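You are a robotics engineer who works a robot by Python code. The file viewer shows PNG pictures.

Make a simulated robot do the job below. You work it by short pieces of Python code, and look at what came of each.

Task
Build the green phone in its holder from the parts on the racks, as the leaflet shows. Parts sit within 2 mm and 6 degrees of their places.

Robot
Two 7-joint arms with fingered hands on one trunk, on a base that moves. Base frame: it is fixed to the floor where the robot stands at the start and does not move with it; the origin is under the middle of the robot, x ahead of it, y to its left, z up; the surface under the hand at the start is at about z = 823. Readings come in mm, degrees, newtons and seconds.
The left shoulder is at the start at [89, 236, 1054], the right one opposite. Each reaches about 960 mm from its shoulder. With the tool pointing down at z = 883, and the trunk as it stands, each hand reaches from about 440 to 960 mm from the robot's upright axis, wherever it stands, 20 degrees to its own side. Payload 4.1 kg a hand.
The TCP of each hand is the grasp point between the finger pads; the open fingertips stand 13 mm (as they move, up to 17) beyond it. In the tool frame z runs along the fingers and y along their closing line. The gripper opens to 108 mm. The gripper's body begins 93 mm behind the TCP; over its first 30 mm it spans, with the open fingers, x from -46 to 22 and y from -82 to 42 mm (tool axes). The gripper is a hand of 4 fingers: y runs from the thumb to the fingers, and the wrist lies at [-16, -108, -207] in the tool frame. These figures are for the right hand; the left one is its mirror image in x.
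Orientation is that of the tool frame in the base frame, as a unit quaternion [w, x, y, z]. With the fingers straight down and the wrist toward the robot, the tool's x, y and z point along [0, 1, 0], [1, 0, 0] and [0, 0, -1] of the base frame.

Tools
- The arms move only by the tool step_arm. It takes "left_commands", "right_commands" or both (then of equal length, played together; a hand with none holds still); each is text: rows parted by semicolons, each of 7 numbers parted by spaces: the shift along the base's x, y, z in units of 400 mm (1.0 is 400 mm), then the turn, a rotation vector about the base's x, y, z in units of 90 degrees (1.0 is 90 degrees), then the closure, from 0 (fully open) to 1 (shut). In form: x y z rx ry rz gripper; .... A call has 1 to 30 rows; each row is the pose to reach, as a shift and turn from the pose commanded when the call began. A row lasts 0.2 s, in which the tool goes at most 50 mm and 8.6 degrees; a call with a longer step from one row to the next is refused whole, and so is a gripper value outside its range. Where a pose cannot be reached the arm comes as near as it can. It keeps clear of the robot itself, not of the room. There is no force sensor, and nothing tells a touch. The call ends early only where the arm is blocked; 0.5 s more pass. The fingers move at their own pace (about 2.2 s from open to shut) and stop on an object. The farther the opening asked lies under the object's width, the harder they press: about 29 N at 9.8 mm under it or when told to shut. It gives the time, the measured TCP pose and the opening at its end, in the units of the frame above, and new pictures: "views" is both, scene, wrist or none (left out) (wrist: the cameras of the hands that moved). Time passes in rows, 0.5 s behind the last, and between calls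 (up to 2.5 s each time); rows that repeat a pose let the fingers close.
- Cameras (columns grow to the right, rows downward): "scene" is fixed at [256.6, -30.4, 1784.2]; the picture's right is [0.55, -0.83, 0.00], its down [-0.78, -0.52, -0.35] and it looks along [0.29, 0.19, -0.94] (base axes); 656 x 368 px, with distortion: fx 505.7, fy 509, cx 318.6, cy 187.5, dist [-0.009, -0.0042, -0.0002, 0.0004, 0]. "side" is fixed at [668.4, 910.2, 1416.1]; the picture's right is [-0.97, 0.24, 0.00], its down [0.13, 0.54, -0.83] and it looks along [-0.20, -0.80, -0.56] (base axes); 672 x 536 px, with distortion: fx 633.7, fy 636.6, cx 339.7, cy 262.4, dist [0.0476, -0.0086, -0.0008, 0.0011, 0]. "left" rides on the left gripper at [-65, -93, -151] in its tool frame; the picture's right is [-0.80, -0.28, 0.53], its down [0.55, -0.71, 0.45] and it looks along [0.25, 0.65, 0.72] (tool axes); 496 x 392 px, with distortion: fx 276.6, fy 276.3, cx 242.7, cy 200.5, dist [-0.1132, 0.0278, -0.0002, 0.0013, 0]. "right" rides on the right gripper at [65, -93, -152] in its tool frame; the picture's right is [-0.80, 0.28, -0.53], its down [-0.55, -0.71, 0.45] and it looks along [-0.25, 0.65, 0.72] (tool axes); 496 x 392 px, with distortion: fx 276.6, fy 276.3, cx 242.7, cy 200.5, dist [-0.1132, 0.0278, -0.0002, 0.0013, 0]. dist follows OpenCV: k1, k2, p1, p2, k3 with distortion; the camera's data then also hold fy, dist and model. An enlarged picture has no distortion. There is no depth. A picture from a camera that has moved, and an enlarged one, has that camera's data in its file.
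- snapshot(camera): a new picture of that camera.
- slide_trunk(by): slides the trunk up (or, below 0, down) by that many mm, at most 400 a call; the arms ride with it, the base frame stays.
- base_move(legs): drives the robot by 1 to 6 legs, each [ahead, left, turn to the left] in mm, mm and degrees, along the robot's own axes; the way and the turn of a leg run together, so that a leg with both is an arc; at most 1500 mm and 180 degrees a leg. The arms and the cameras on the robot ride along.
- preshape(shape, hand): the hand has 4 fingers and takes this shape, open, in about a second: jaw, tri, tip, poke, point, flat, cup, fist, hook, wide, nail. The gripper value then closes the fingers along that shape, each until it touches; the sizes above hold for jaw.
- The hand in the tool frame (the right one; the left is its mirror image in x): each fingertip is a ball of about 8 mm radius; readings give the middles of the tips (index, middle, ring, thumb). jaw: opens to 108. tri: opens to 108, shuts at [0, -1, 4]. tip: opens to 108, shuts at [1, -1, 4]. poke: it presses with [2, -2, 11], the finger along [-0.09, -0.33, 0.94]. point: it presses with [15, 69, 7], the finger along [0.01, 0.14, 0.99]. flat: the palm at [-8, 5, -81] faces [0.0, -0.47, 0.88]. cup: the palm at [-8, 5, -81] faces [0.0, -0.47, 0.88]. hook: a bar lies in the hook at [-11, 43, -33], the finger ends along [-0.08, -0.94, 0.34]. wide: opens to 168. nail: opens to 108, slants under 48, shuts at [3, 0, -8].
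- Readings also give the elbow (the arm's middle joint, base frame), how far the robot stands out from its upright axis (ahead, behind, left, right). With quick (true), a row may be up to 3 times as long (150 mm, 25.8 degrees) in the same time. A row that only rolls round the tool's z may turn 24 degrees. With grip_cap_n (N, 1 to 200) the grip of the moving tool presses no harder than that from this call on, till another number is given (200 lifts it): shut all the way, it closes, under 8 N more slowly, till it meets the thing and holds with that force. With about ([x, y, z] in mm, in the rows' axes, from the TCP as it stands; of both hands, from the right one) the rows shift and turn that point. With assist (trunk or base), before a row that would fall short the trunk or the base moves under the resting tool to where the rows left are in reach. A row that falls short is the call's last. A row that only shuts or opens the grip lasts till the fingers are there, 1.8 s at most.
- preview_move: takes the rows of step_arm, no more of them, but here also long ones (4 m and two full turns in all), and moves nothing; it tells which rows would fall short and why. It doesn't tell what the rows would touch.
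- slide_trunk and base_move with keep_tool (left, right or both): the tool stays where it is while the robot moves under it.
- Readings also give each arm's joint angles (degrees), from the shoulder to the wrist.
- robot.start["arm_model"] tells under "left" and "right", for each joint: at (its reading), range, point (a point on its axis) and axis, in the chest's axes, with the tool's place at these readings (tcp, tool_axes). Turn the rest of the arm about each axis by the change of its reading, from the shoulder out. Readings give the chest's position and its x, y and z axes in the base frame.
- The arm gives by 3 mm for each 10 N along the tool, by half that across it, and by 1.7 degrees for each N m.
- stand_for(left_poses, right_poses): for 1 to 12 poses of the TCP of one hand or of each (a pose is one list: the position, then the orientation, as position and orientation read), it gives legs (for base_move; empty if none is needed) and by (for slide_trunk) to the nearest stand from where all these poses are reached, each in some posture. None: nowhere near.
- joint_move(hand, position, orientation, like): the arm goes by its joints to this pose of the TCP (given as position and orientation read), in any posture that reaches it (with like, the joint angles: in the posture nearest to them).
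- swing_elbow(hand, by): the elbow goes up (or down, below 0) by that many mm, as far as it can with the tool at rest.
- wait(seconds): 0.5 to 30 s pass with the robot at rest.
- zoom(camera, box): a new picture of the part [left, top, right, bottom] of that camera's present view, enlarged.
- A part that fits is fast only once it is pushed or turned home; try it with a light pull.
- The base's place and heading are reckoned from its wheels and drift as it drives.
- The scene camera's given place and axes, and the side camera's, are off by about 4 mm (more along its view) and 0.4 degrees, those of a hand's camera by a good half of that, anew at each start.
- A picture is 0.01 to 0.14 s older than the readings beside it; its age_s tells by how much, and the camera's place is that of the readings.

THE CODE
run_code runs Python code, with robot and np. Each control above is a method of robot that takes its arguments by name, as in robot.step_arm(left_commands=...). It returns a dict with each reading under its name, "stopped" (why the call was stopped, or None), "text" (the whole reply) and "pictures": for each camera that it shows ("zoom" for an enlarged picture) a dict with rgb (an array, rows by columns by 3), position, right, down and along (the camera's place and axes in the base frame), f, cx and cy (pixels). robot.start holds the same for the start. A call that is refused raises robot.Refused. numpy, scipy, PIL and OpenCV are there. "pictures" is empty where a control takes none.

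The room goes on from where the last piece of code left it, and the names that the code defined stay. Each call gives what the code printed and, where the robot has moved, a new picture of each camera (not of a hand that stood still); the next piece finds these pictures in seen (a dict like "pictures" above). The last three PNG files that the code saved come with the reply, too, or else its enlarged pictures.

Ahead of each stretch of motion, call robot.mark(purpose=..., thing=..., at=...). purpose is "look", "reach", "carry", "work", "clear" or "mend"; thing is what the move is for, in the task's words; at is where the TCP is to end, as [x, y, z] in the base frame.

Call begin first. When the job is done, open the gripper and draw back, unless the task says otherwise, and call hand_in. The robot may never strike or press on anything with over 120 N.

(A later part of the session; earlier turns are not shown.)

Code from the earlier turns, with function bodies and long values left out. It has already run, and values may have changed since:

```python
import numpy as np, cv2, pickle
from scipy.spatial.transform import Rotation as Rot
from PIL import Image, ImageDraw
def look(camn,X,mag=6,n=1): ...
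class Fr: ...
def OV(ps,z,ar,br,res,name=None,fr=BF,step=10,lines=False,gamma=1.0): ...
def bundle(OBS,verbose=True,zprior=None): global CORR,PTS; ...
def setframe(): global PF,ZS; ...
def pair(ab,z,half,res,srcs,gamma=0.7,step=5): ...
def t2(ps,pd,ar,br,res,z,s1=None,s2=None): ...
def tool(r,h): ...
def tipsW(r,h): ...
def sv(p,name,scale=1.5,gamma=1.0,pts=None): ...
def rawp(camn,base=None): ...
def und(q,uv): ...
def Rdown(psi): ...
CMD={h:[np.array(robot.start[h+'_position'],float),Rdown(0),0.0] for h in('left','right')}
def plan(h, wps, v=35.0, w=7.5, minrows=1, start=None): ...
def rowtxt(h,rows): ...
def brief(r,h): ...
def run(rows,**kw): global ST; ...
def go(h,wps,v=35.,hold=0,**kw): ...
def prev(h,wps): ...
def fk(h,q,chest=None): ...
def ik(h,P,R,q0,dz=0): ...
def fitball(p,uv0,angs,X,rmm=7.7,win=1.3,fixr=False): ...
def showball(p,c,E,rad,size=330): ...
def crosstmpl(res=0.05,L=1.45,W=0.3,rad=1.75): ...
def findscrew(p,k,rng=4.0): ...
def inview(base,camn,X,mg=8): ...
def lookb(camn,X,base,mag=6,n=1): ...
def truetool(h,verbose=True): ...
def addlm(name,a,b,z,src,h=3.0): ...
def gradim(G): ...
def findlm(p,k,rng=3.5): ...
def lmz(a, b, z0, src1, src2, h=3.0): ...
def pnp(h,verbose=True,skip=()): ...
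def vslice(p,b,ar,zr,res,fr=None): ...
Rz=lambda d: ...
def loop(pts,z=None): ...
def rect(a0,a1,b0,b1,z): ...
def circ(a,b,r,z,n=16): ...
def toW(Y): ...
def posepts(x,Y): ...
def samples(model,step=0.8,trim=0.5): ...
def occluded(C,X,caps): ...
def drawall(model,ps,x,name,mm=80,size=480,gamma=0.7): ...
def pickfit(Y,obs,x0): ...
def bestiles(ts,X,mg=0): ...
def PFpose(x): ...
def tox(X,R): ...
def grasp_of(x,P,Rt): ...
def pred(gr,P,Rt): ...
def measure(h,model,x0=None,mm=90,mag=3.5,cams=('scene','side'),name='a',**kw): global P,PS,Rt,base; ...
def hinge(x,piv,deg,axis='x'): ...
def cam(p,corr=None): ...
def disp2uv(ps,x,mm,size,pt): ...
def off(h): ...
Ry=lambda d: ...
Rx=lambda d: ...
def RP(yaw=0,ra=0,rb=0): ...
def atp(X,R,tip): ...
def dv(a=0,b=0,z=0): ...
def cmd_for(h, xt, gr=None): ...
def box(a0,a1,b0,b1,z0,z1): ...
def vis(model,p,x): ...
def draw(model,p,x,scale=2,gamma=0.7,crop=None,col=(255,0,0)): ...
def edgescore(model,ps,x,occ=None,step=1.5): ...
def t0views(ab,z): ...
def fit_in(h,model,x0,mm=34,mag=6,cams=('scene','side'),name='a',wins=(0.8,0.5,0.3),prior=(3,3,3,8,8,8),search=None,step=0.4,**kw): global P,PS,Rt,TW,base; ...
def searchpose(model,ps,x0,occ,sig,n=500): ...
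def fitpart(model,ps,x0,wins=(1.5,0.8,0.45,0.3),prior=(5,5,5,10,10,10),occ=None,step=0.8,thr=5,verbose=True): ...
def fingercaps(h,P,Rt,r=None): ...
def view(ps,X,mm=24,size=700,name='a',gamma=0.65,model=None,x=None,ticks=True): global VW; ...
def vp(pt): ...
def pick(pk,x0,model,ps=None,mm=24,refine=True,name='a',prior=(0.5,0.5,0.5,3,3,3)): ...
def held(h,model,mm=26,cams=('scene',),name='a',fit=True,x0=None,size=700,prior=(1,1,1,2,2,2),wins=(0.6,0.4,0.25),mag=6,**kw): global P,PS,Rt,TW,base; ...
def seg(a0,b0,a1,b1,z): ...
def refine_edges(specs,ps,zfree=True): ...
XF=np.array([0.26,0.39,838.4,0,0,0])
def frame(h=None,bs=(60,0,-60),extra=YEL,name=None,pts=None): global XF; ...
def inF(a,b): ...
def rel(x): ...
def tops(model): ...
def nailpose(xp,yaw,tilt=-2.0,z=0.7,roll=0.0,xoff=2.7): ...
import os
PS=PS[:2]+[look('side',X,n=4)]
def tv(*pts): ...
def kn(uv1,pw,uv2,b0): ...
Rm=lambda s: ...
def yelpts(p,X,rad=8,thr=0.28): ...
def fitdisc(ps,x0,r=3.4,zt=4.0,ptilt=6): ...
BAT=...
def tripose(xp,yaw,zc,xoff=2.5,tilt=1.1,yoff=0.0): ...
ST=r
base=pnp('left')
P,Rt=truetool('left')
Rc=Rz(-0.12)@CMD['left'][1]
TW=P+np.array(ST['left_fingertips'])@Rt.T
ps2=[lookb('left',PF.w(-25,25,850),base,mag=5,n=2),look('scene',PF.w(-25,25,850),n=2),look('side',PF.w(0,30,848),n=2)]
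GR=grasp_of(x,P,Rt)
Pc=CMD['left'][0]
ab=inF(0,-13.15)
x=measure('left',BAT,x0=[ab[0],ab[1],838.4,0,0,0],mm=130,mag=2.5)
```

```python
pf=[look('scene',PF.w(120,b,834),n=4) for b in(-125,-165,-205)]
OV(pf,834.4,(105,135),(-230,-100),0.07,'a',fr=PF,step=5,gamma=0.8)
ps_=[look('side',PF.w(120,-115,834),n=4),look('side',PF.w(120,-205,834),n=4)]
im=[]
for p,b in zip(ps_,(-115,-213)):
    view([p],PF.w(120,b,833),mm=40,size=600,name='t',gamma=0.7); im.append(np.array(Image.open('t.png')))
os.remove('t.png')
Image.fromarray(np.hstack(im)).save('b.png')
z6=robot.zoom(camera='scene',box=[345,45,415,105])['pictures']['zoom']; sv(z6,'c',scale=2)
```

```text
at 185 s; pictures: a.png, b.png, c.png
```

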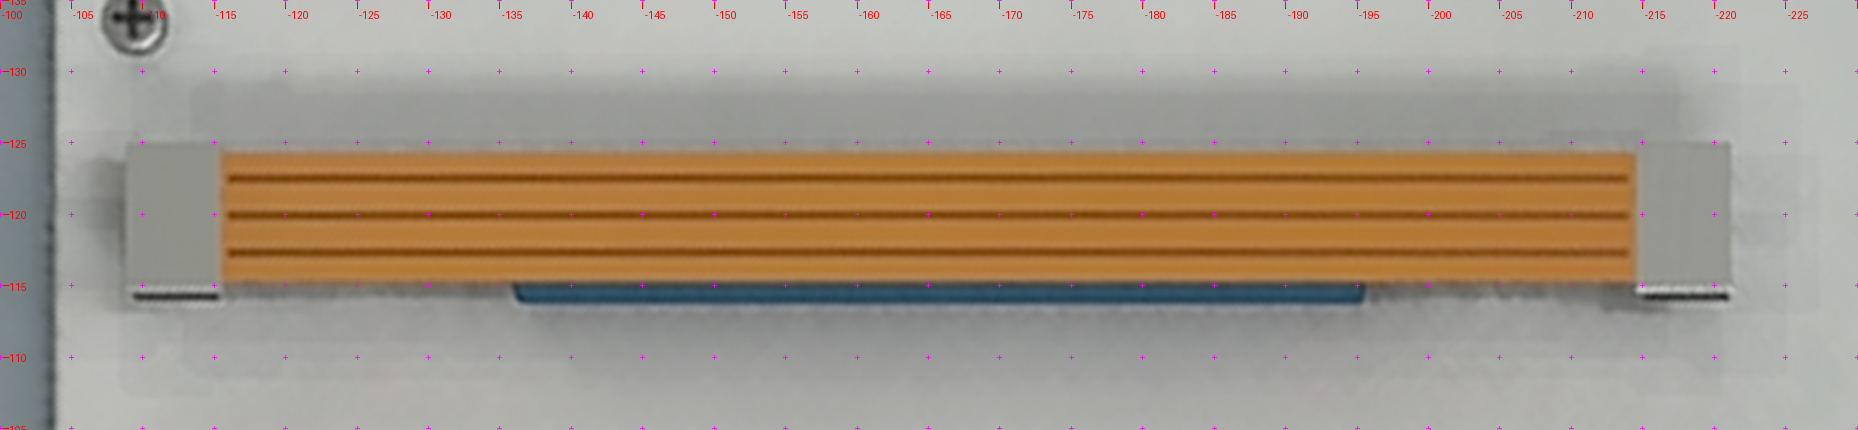

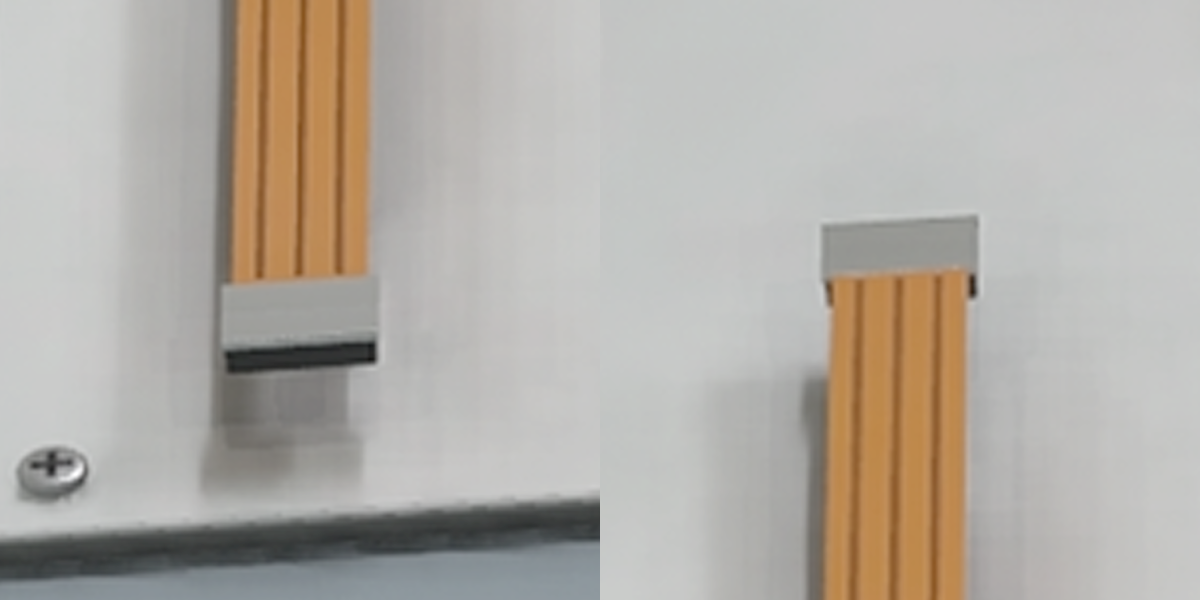

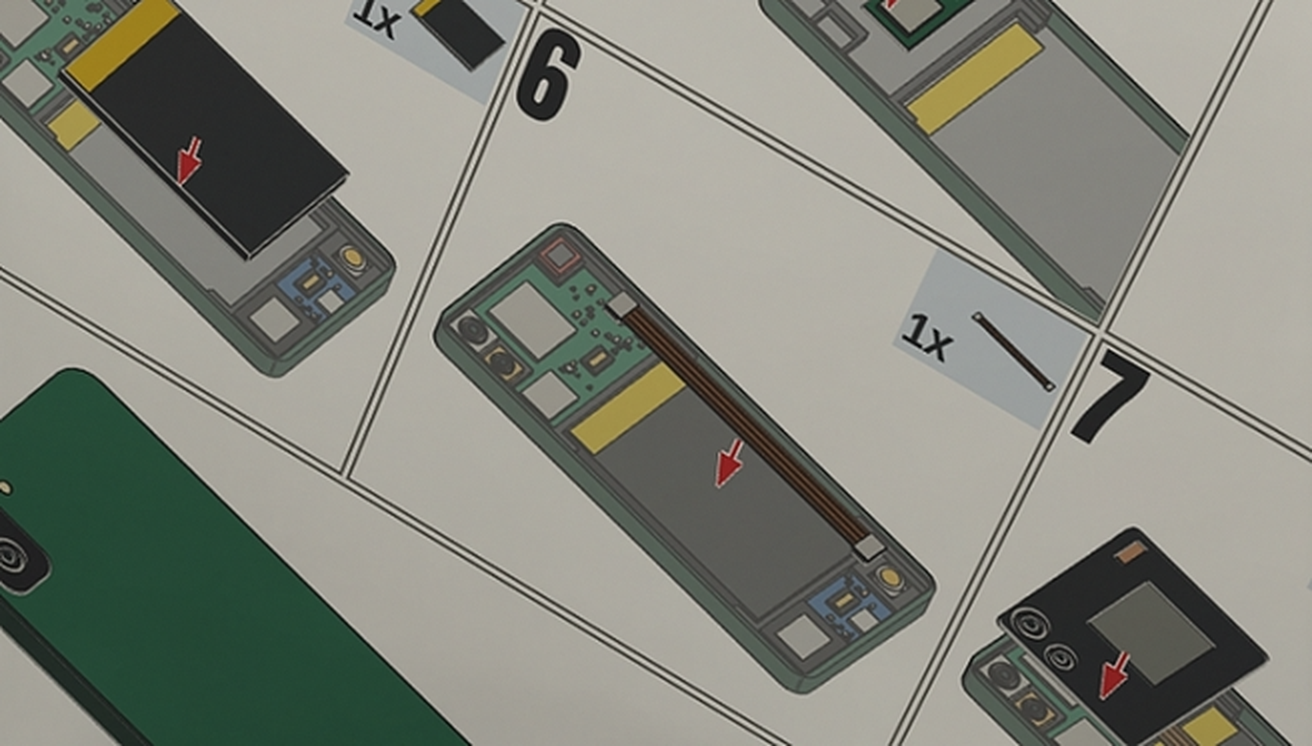

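```python
zt=0.8
FLEX=[(A,B,None) for A,B in [(np.array([s*4.55,-49.5,zt]),np.array([s*4.55,49.5,zt])) for s in(-1,1)]]
for s in(-1,1):
    FLEX+=[(A,B,None) for A,B in rect(-5.2,5.2,s*49.5,s*56.2,zt)]
XFX=fitpart(FLEX,pf+ps_,[119.75,-165.0,833.6,0,0,0],wins=(0.6,0.4,0.25),prior=(1,1,0.5,0.2,0.01,1),step=0.6)
Pc=CMD['left'][0]; Pp=Pc+dv(0,0,-7.8)
robot.mark(purpose='work',thing='battery',at=[float(v) for v in Pp])
go('left',[(Pc+dv(0,0,-1),None,0.55,0.34),(Pp,None,None,2.3)],hold=0,grip_cap_n=5)
base=pnp('left');P,Rt=truetool('left')
XFX[2:5]=[833.6,0,0]
Tg,Rg=nailpose(XFX,XFX[5],tilt=-2.0,z=-0.1,roll=0,xoff=3.0)
robot.mark(purpose='reach',thing='flex cable',at=[float(v) for v in Tg])
R0=CMD['left'][1]; rv=Rot.from_matrix(Rg@R0.T).as_rotvec()
Rm=lambda s:Rot.from_rotvec(rv*s).as_matrix()@R0
go('left',[(Pp+dv(0,0,10),None,None,10),(Pp+dv(12,-15,32),Rm(0.16),0.4,25),(PF.w(95,-135,888),Rm(0.84),0.0,25)],hold=0)
r=robot.preshape(shape='nail',hand='left'); ST=r; CMD['left'][2]=0.0
Ph=Tg+dv(1.5,0,9)
go('left',[(Ph+dv(-3,4,26),Rg,0.5,10),(Ph+dv(0,0,8),Rg,0.88,5),(Ph,None,0.88,3)],hold=0)
x=held('left',FLEX,x0=XFX,mm=50,cams=('scene','side'),size=600,fit=False)
print('err',PF.l(P)-PF.l(Tg),P[2]-Tg[2])
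```

```text
pose [ 119.96 -164.95  833.24   -0.17    0.     -0.03] n [408, 421, 411, 416, 413] inl 0.98
left t 187.9 stop None P [507.3 187.5 858.5] PF [ -1.69 -12.91] dP [-0.23 -0.82  2.49] dR [0.03 0.19 0.09] open 48.5 g 0.550 tips [-8.8, 32.5, 4.6] [3.1, -31.4, 3.4]
pnp ['S10', 'S5', 'S9', 'ts1', 'ts2', 'ts3', 'ts4', 'ts5', 'tx1', 'tx2', 'tx3', 'ls2', 'ls3', 'po2', 'po5'] res 0.13 corr [ 0.05  0.13 -0.03] [ 0.99 -2.09  0.85]
true TCP PF [ -3.   -11.77] z 858.03 minus cmd (a,b,z) [-1.43  0.3 ] 2.02 dR [-0.02  0.14  0.2 ]
left t 190.9 stop None P [585.7  53.7 889. ] PF [  93.02 -135.7 ] dP [-2.05 -0.45  1.  ] dR [ 0.07  0.14 -0.01] open 105.3 g 0.000 tips [-8.2, 61.0, 4.2] [6.7, -62.1, 2.2]
left t 195.2 stop None P [607.6  22.1 843.8] PF [ 118.74 -164.28] dP [-2.3  -2.05  1.32] dR [ 0.2  -0.04  0.09] open 11.7 g 0.880 tips [-3.2, 15.3, -7.2] [-1.3, -15.1, -7.3]
pnp ['S1', 'S6', 'S8', 'ts1', 'ts2', 'ts3', 'ts4', 'ts5', 'po2'] res 0.09 corr [ 0.24  0.1  -0.08] [ 1.67 -2.76  0.68]
true TCP PF [ 118.19 -163.91] z 842.55 minus cmd (a,b,z) [-2.58 -1.96] 0.08 dR [ 0.18 -0.07 -0.02]
pred [ 119.96 -164.95  833.6     0.      0.     -0.03]
tips [ 133.22 -167.15] 850.3 [ 102.83 -165.21] 849.3
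err [-1.08 -1.96] 9.077969422116212
at 195 s; pictures: scene, left, side, a.png
```

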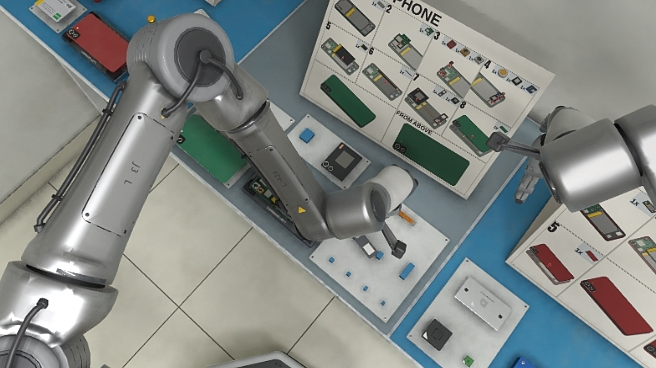

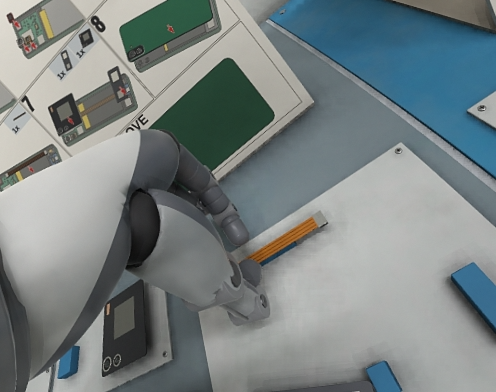

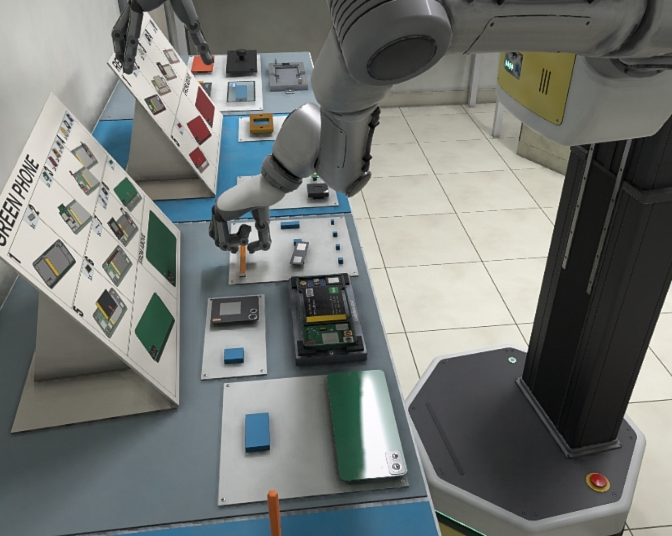

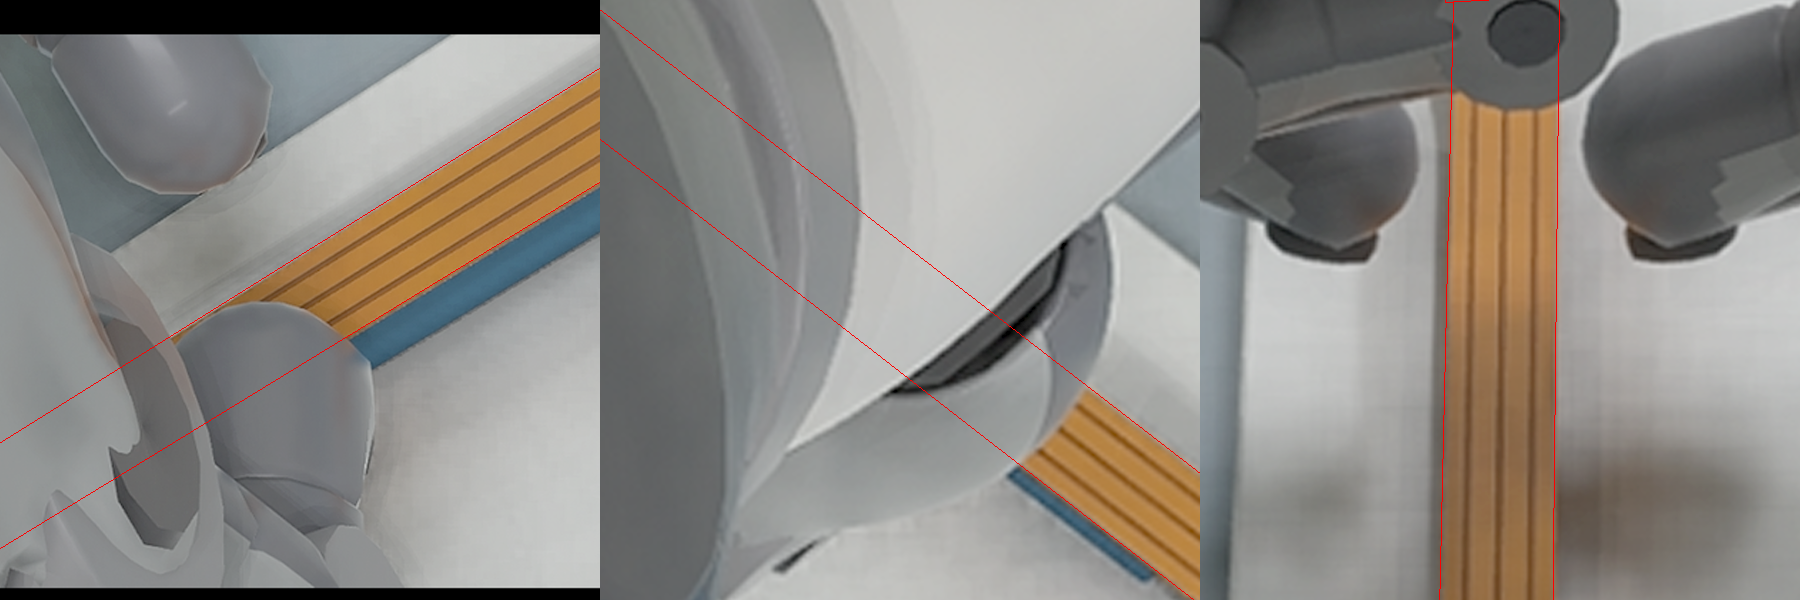

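```python
Tg,Rg=nailpose(XFX,XFX[5],tilt=-2.0,z=-0.75,roll=0,xoff=2.8)
Pg=CMD['left'][0]-(P-Tg)
go('left',[(Pg+dv(0,0,5),None,None,3.5),(Pg,None,0.91,2.5)],hold=0)
x=held('left',FLEX,x0=XFX,mm=40,cams=('side',),size=800,fit=False)
print('err',PF.l(P)-PF.l(Tg),P[2]-Tg[2])
```

```text
left t 196.5 stop None P [610.1  24.5 833.7] PF [ 120.92 -161.58] dP [-1.09 -1.26  0.95] dR [ 0.12 -0.12  0.09] open 9.6 g 0.910 tips [-2.8, 12.5, -6.7] [-1.1, -14.0, -8.4]
pnp ['S6', 'S8', 'ts1', 'ts2', 'ts3', 'ts4', 'po2'] res 0.06 corr [ 0.14  0.04 -0.1 ] [-0.96 -1.45 -0.52]
true TCP PF [ 119.49 -160.91] z 833.62 minus cmd (a,b,z) [-2.36 -0.72] 0.87 dR [ 0.18 -0.03  0.  ]
pred [ 119.96 -164.95  833.6     0.      0.     -0.03]
tips [ 131.75 -163.74] 840.7 [ 105.2  -162.03] 841.5
err [0.22 1.24] 0.7931171084519519
at 196 s; pictures: scene, left, side, a.png
```

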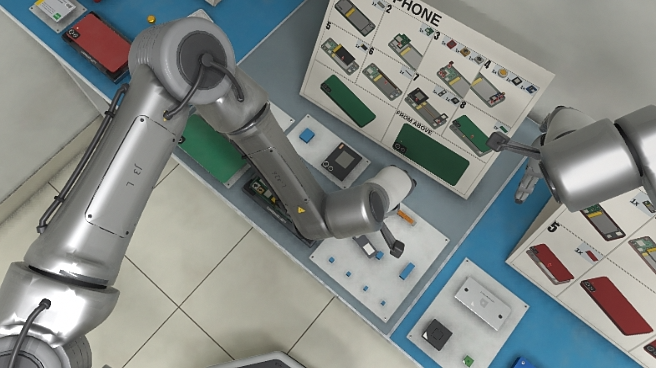

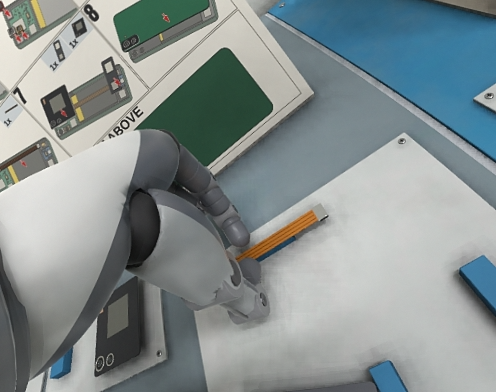

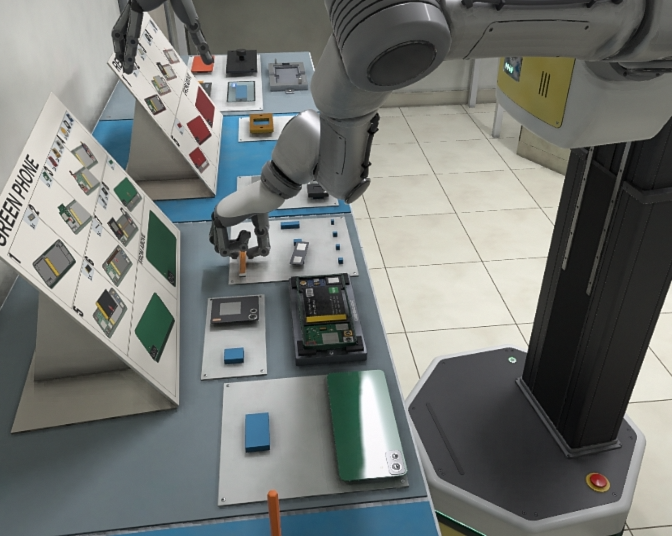

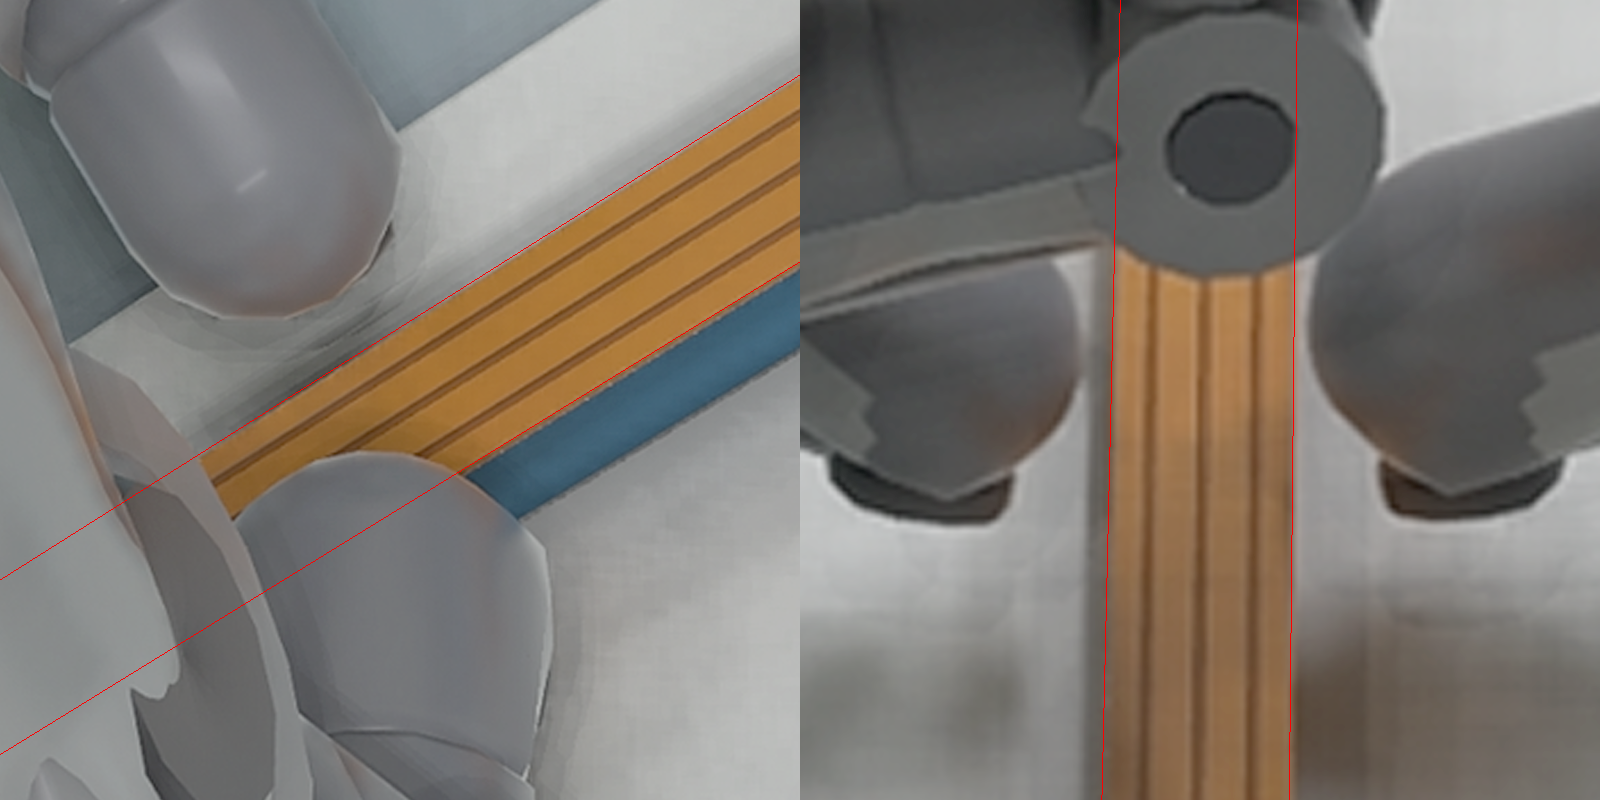

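```python
Pg=CMD['left'][0]+dv(-0.05,-1.1,-0.9)
go('left',[(Pg,None,None),(None,None,None),(None,None,1.0)],hold=1,grip_cap_n=5)
def flexfit(x0,name='a',wins=(1.5,0.8,0.45,0.3),prior=(2,2,2,5,8,4),cams=('scene','side')):
    global P,Rt,base,PS
    base=pnp('left');P,Rt=truetool('left'); x0=np.array(x0,float) if x0 is not None else pred(GR,P,Rt); print('pred',x0)
    E=[posepts(x0,np.array([0,s*42.,0])) for s in(-1,1)]
    PS=[lookb('left',E[0],base,mag=4.5,n=2)]+[look(c,e,n=2) for c in cams for e in E]
    x=fitpart(FLEX,PS,x0,wins=wins,prior=prior,step=0.6,occ=fingercaps('left',P,Rt),thr=8)
    im=[]
    for p,e in zip(PS,[E[0]]+E*len(cams)):
        view([p],e,mm=50,size=400,name=name,model=FLEX,x=x); im.append(np.array(Image.open(name+'.png')))
    Image.fromarray(np.hstack(im)).save(name+'.png'); return x
FLEX=[(np.array([s*4.55,-49.5,0.42]),np.array([s*4.55,49.5,0.42]),None) for s in(-1,1)]
for s in(-1,1): FLEX+=[(A,B,None) for A,B in rect(-5.2,5.2,s*49.5,s*56.2,0.55)]
x=flexfit(XFX,'b'); GR=grasp_of(x,P,Rt); print(GR[0])
robot.mark(purpose='carry',thing='flex cable',at=[float(v) for v in PF.w(5,-9,843.5)])
go('left',[(CMD['left'][0]+dv(0,0,6),None,None,3)],hold=0)
x=flexfit(None,'a'); print(grasp_of(x,P,Rt)[0])
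```

```text
left t 198.0 stop None P [608.8  24.  834.4] PF [ 119.69 -162.24] dP [-2.21 -0.68  2.55] dR [ 0.12 -0.12  0.09] open 0.0 g 1.000 tips [-2.9, 7.9, -6.6] [-2.0, -8.4, -8.6]
pnp ['S6', 'S8', 'ts2', 'ts3', 'ts4', 'po2'] res 0.07 corr [0.08 0.2  0.02] [ 1.   -0.71  0.51]
true TCP PF [ 119.11 -162.28] z 832.63 minus cmd (a,b,z) [-2.69 -0.99] 0.78 dR [ 0.16 -0.06  0.01]
pred [ 119.96 -164.95  833.6     0.      0.     -0.03]
pose [ 119.74 -165.15  833.66   -0.43   -0.24   -0.03] n [187, 159, 143, 185, 177] inl 0.97
[-2.86  0.67 -1.01]
left t 198.9 stop None P [610.6  23.2 838.7] PF [ 121.58 -162.81] dP [-0.41 -1.48  0.85] dR [ 0.12 -0.12  0.09] open 0.0 g 1.000 tips [-3.4, 7.1, -6.5] [-1.6, -7.1, -9.2]
pnp ['S6', 'S8', 'ts1', 'ts2', 'ts3', 'ts4', 'po2'] res 0.06 corr [0.24 0.13 0.03] [ 0.86 -0.58  1.11]
true TCP PF [ 119.67 -161.44] z 837.20 minus cmd (a,b,z) [-2.12 -0.15] -0.65 dR [ 0.15 -0.06  0.01]
pred [ 120.3  -164.3   838.23   -0.44   -0.23   -0.03]
pose [ 120.57 -164.3   836.98    0.88    1.43   -0.87] n [117, 158, 135, 151, 146] inl 0.82
[-2.86  0.89  0.25]
at 199 s; pictures: scene, left, side, b.png, a.png
```

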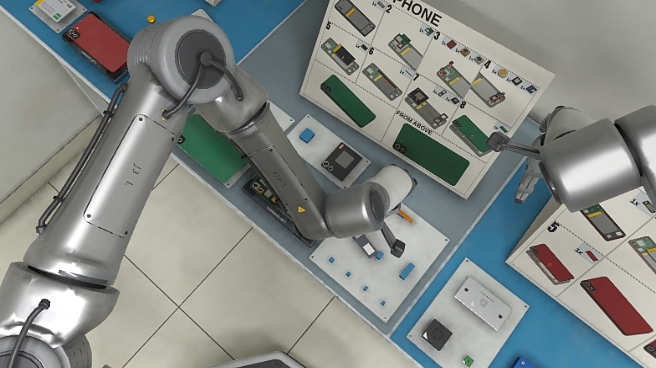

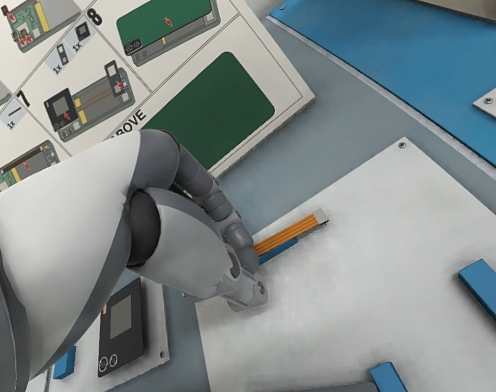

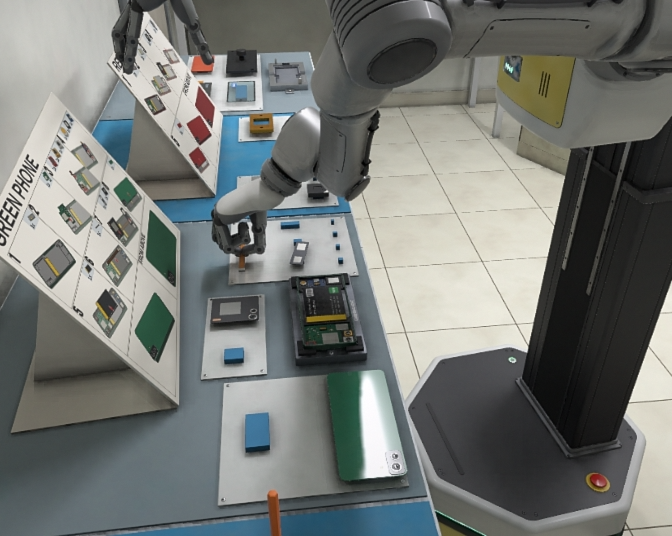

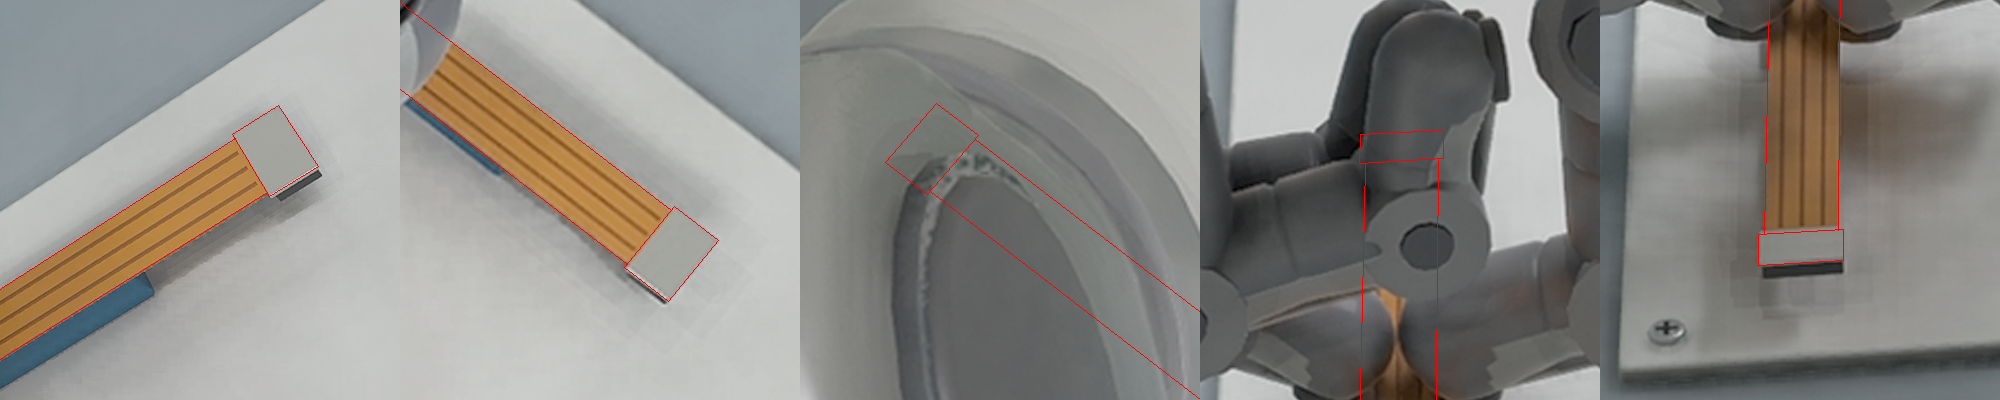

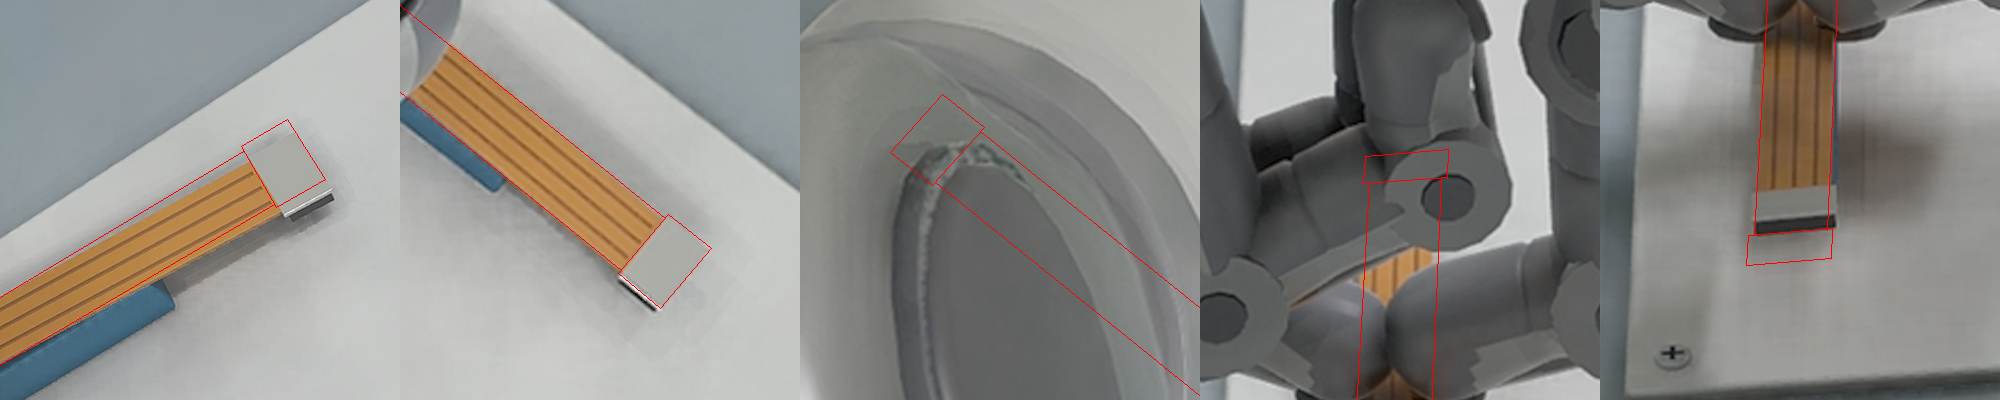

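```python
best=[]
for rx in(4,5.5,7,8.5):
    xx=fitpart(FLEX,PS,[120.3,-164.3,833.6+30*np.tan(np.radians(rx)),rx,0,-0.8],wins=(1.5,0.8,0.45,0.3),prior=(2,2,2,5,8,4),step=0.6,occ=fingercaps('left',P,Rt),thr=8); best.append(xx)
pz=look('side',PF.w(120,-163,838),n=4)
view([pz],PF.w(120,-163,838),mm=36,size=900,name='b',gamma=0.55)
```

```text
pose [ 120.99 -164.2   836.1     4.38    2.06    0.28] n [152, 159, 133, 159, 163] inl 0.88
pose [ 120.89 -164.27  836.83    5.49    1.79    0.42] n [178, 157, 133, 151, 149] inl 0.90
pose [ 120.84 -164.37  837.48    6.8     0.97    0.54] n [184, 157, 133, 162, 160] inl 0.96
pose [ 120.82 -164.4   837.67    7.2     0.85    0.59] n [184, 157, 133, 162, 159] inl 0.97
at 199 s; pictures: b.png
```

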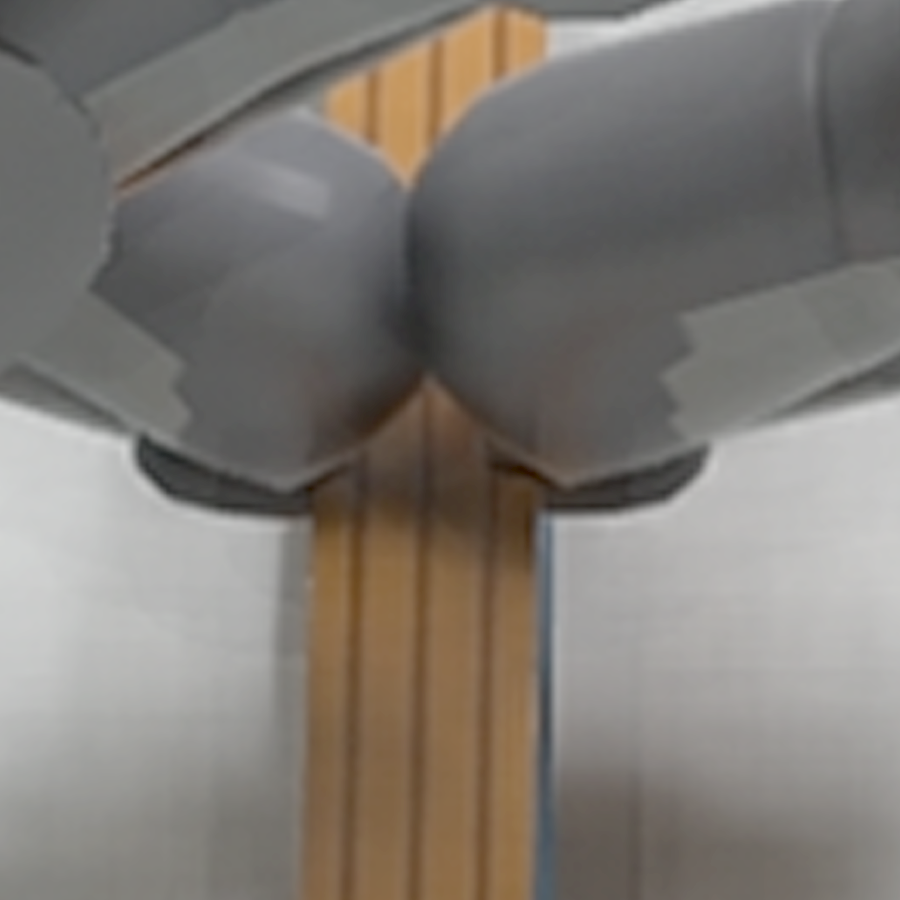

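```python
x=best[-1]; GR=grasp_of(x,P,Rt); print(GR[0])
go('left',[(CMD['left'][0]+dv(0,0,8),None,None,4)],hold=0)
base=pnp('left');P,Rt=truetool('left'); xp=pred(GR,P,Rt)
X=PFpose(xp)[0]
pz=look('side',X,mag=4.5,n=2); pw=lookb('left',posepts(xp,np.array([0,-35,-4.])),base,mag=3.5,n=2)
view([pz,pw],X,mm=130,size=800,name='a',gamma=0.7,model=FLEX,x=xp)
```

```text
[-2.96  1.17 -0.43]
left t 199.6 stop None P [608.8  23.7 847.3] PF [ 119.73 -162.54] dP [-2.21 -0.98  1.45] dR [ 0.19 -0.2   0.09] open 0.0 g 1.000 tips [-3.7, 6.9, -6.9] [-1.6, -7.1, -9.2]
pnp ['S1', 'S6', 'S8', 'ts1', 'ts2', 'ts3', 'ts4', 'ts5', 'po2'] res 0.06 corr [ 0.19  0.08 -0.06] [ 1.43 -0.13  1.26]
true TCP PF [ 118.97 -162.75] z 845.15 minus cmd (a,b,z) [-2.83 -1.46] -0.70 dR [ 0.2  -0.02 -0.  ]
at 200 s; pictures: scene, left, side, a.png
```

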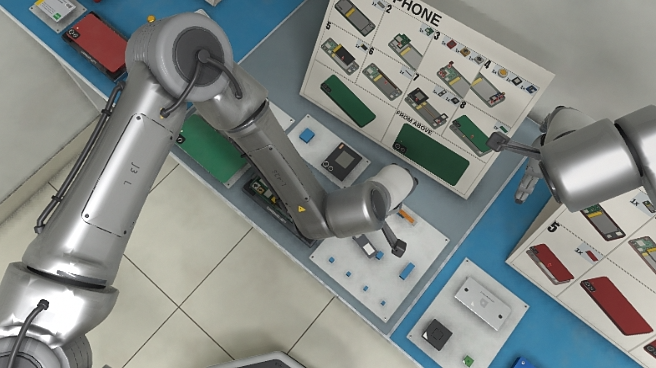

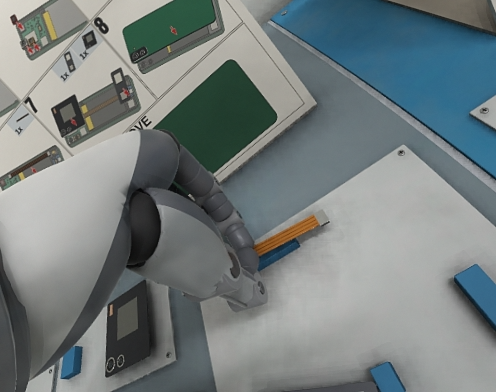

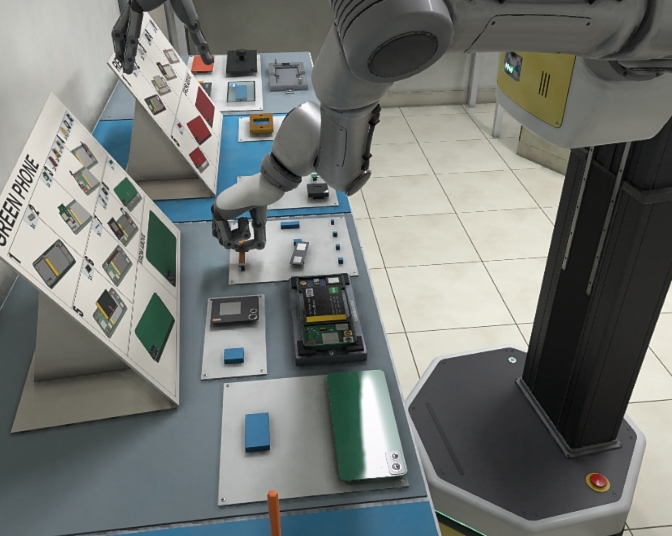

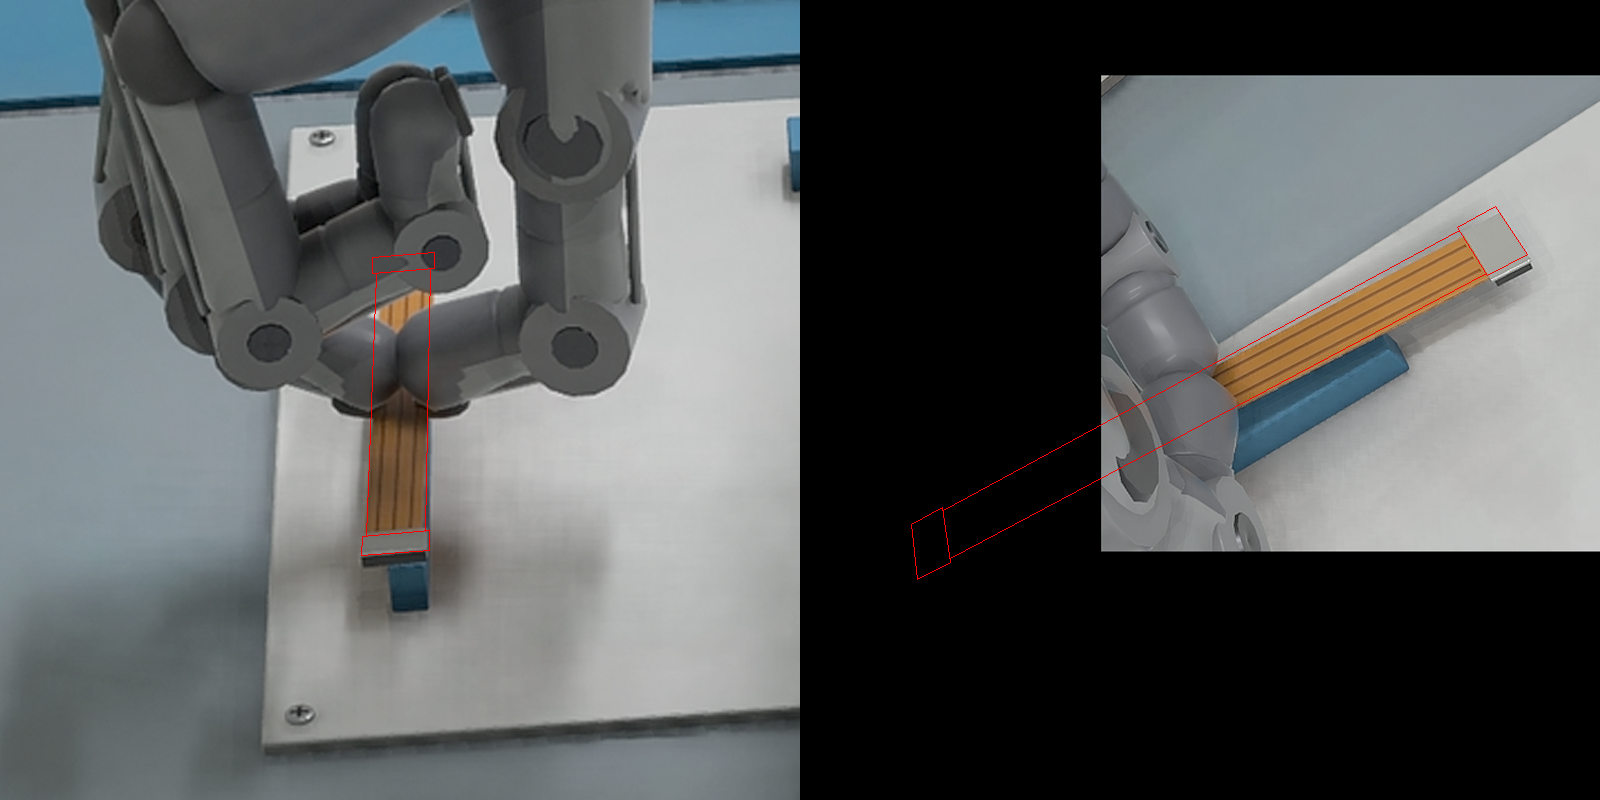

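```python
x=flexfit(xp+[0,0,-0.3,0.4,0,0],'b',wins=(1.2,0.7,0.4,0.3)); GR=grasp_of(x,P,Rt); print(GR[0])
ab=inF(5.9,-11.9)
Pn,Rn=cmd_for('left',[ab[0],ab[1],850.0,0,0,XF[5]])
P0=CMD['left'][0]; print(PF.l(Pn),Pn[2])
go('left',[(P0+0.04*(Pn-P0)*[1,1,0]+dv(0,0,12),None,None,8),(P0+0.2*(Pn-P0)*[1,1,0]+dv(0,0,22),Rn,None,16),(Pn+dv(10,-14,14),Rn,None,26),(Pn+dv(0,0,5),None,None,11),(Pn,None,None,3)],hold=0)
x=flexfit(None,'a'); print(grasp_of(x,P,Rt)[0])
frame('left',extra=[],pts=[(-33,-50),(0,-79),(33,-60)]); print(rel(x))
```

```text
pnp ['S1', 'S6', 'S8', 'ts1', 'ts2', 'ts3', 'ts4', 'ts5', 'po2'] res 0.07 corr [ 0.19  0.08 -0.06] [ 1.42 -0.14  1.26]
true TCP PF [ 118.96 -162.75] z 845.15 minus cmd (a,b,z) [-2.83 -1.46] -0.69 dR [ 0.2  -0.01 -0.01]
pred [ 120.12 -165.72  845.31    7.65    0.89    0.57]
pose [ 119.77 -165.85  845.59    7.2     1.06   -0.28] n [191, 163, 121, 161, 173] inl 0.95
[-3.1   0.83 -0.42]
[ 8.05 -7.81] 849.8544038663637
left t 203.2 stop None P [516.7 191.8 851.1] PF [ 7.09 -7.45] dP [-0.91  0.48  1.25] dR [-0.01 -0.09 -0.01] open 0.0 g 1.000 tips [-3.8, 6.9, -7.2] [-1.6, -7.1, -9.2]
pnp ['H2', 'S5', 'S6', 'S7', 'S8', 'S9', 'ts1', 'ts2', 'ts3', 'ts4', 'ts5', 'tx1', 'tx2', 'tx3', 'ls1', 'ls2', 'ls3', 'ls4', 'ls5', 'ls6', 'H1', 'pc2'] res 0.23 corr [ 0.09  0.19 -0.01] [ 1.65 -0.28  0.55]
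true TCP PF [ 5.31 -7.34] z 850.22 minus cmd (a,b,z) [-2.74  0.47] 0.37 dR [ 0.08 -0.1  -0.02]
pred [  6.13 -10.35 851.07  -0.11  -0.1    0.09]
pose [  6.22 -10.29 850.91   0.11   0.89   0.7 ] n [193, 192, 178, 187, 179] inl 0.91
[-3.02  0.91 -0.27]
pose [  0.1   -0.27 838.4    0.     0.    -0.08] n [152, 424, 483, 166, 168, 234] inl 0.82
[  6.14 -10.02  12.51   0.11   0.89   0.78]
at 203 s; pictures: scene, left, side, b.png, a.png
```

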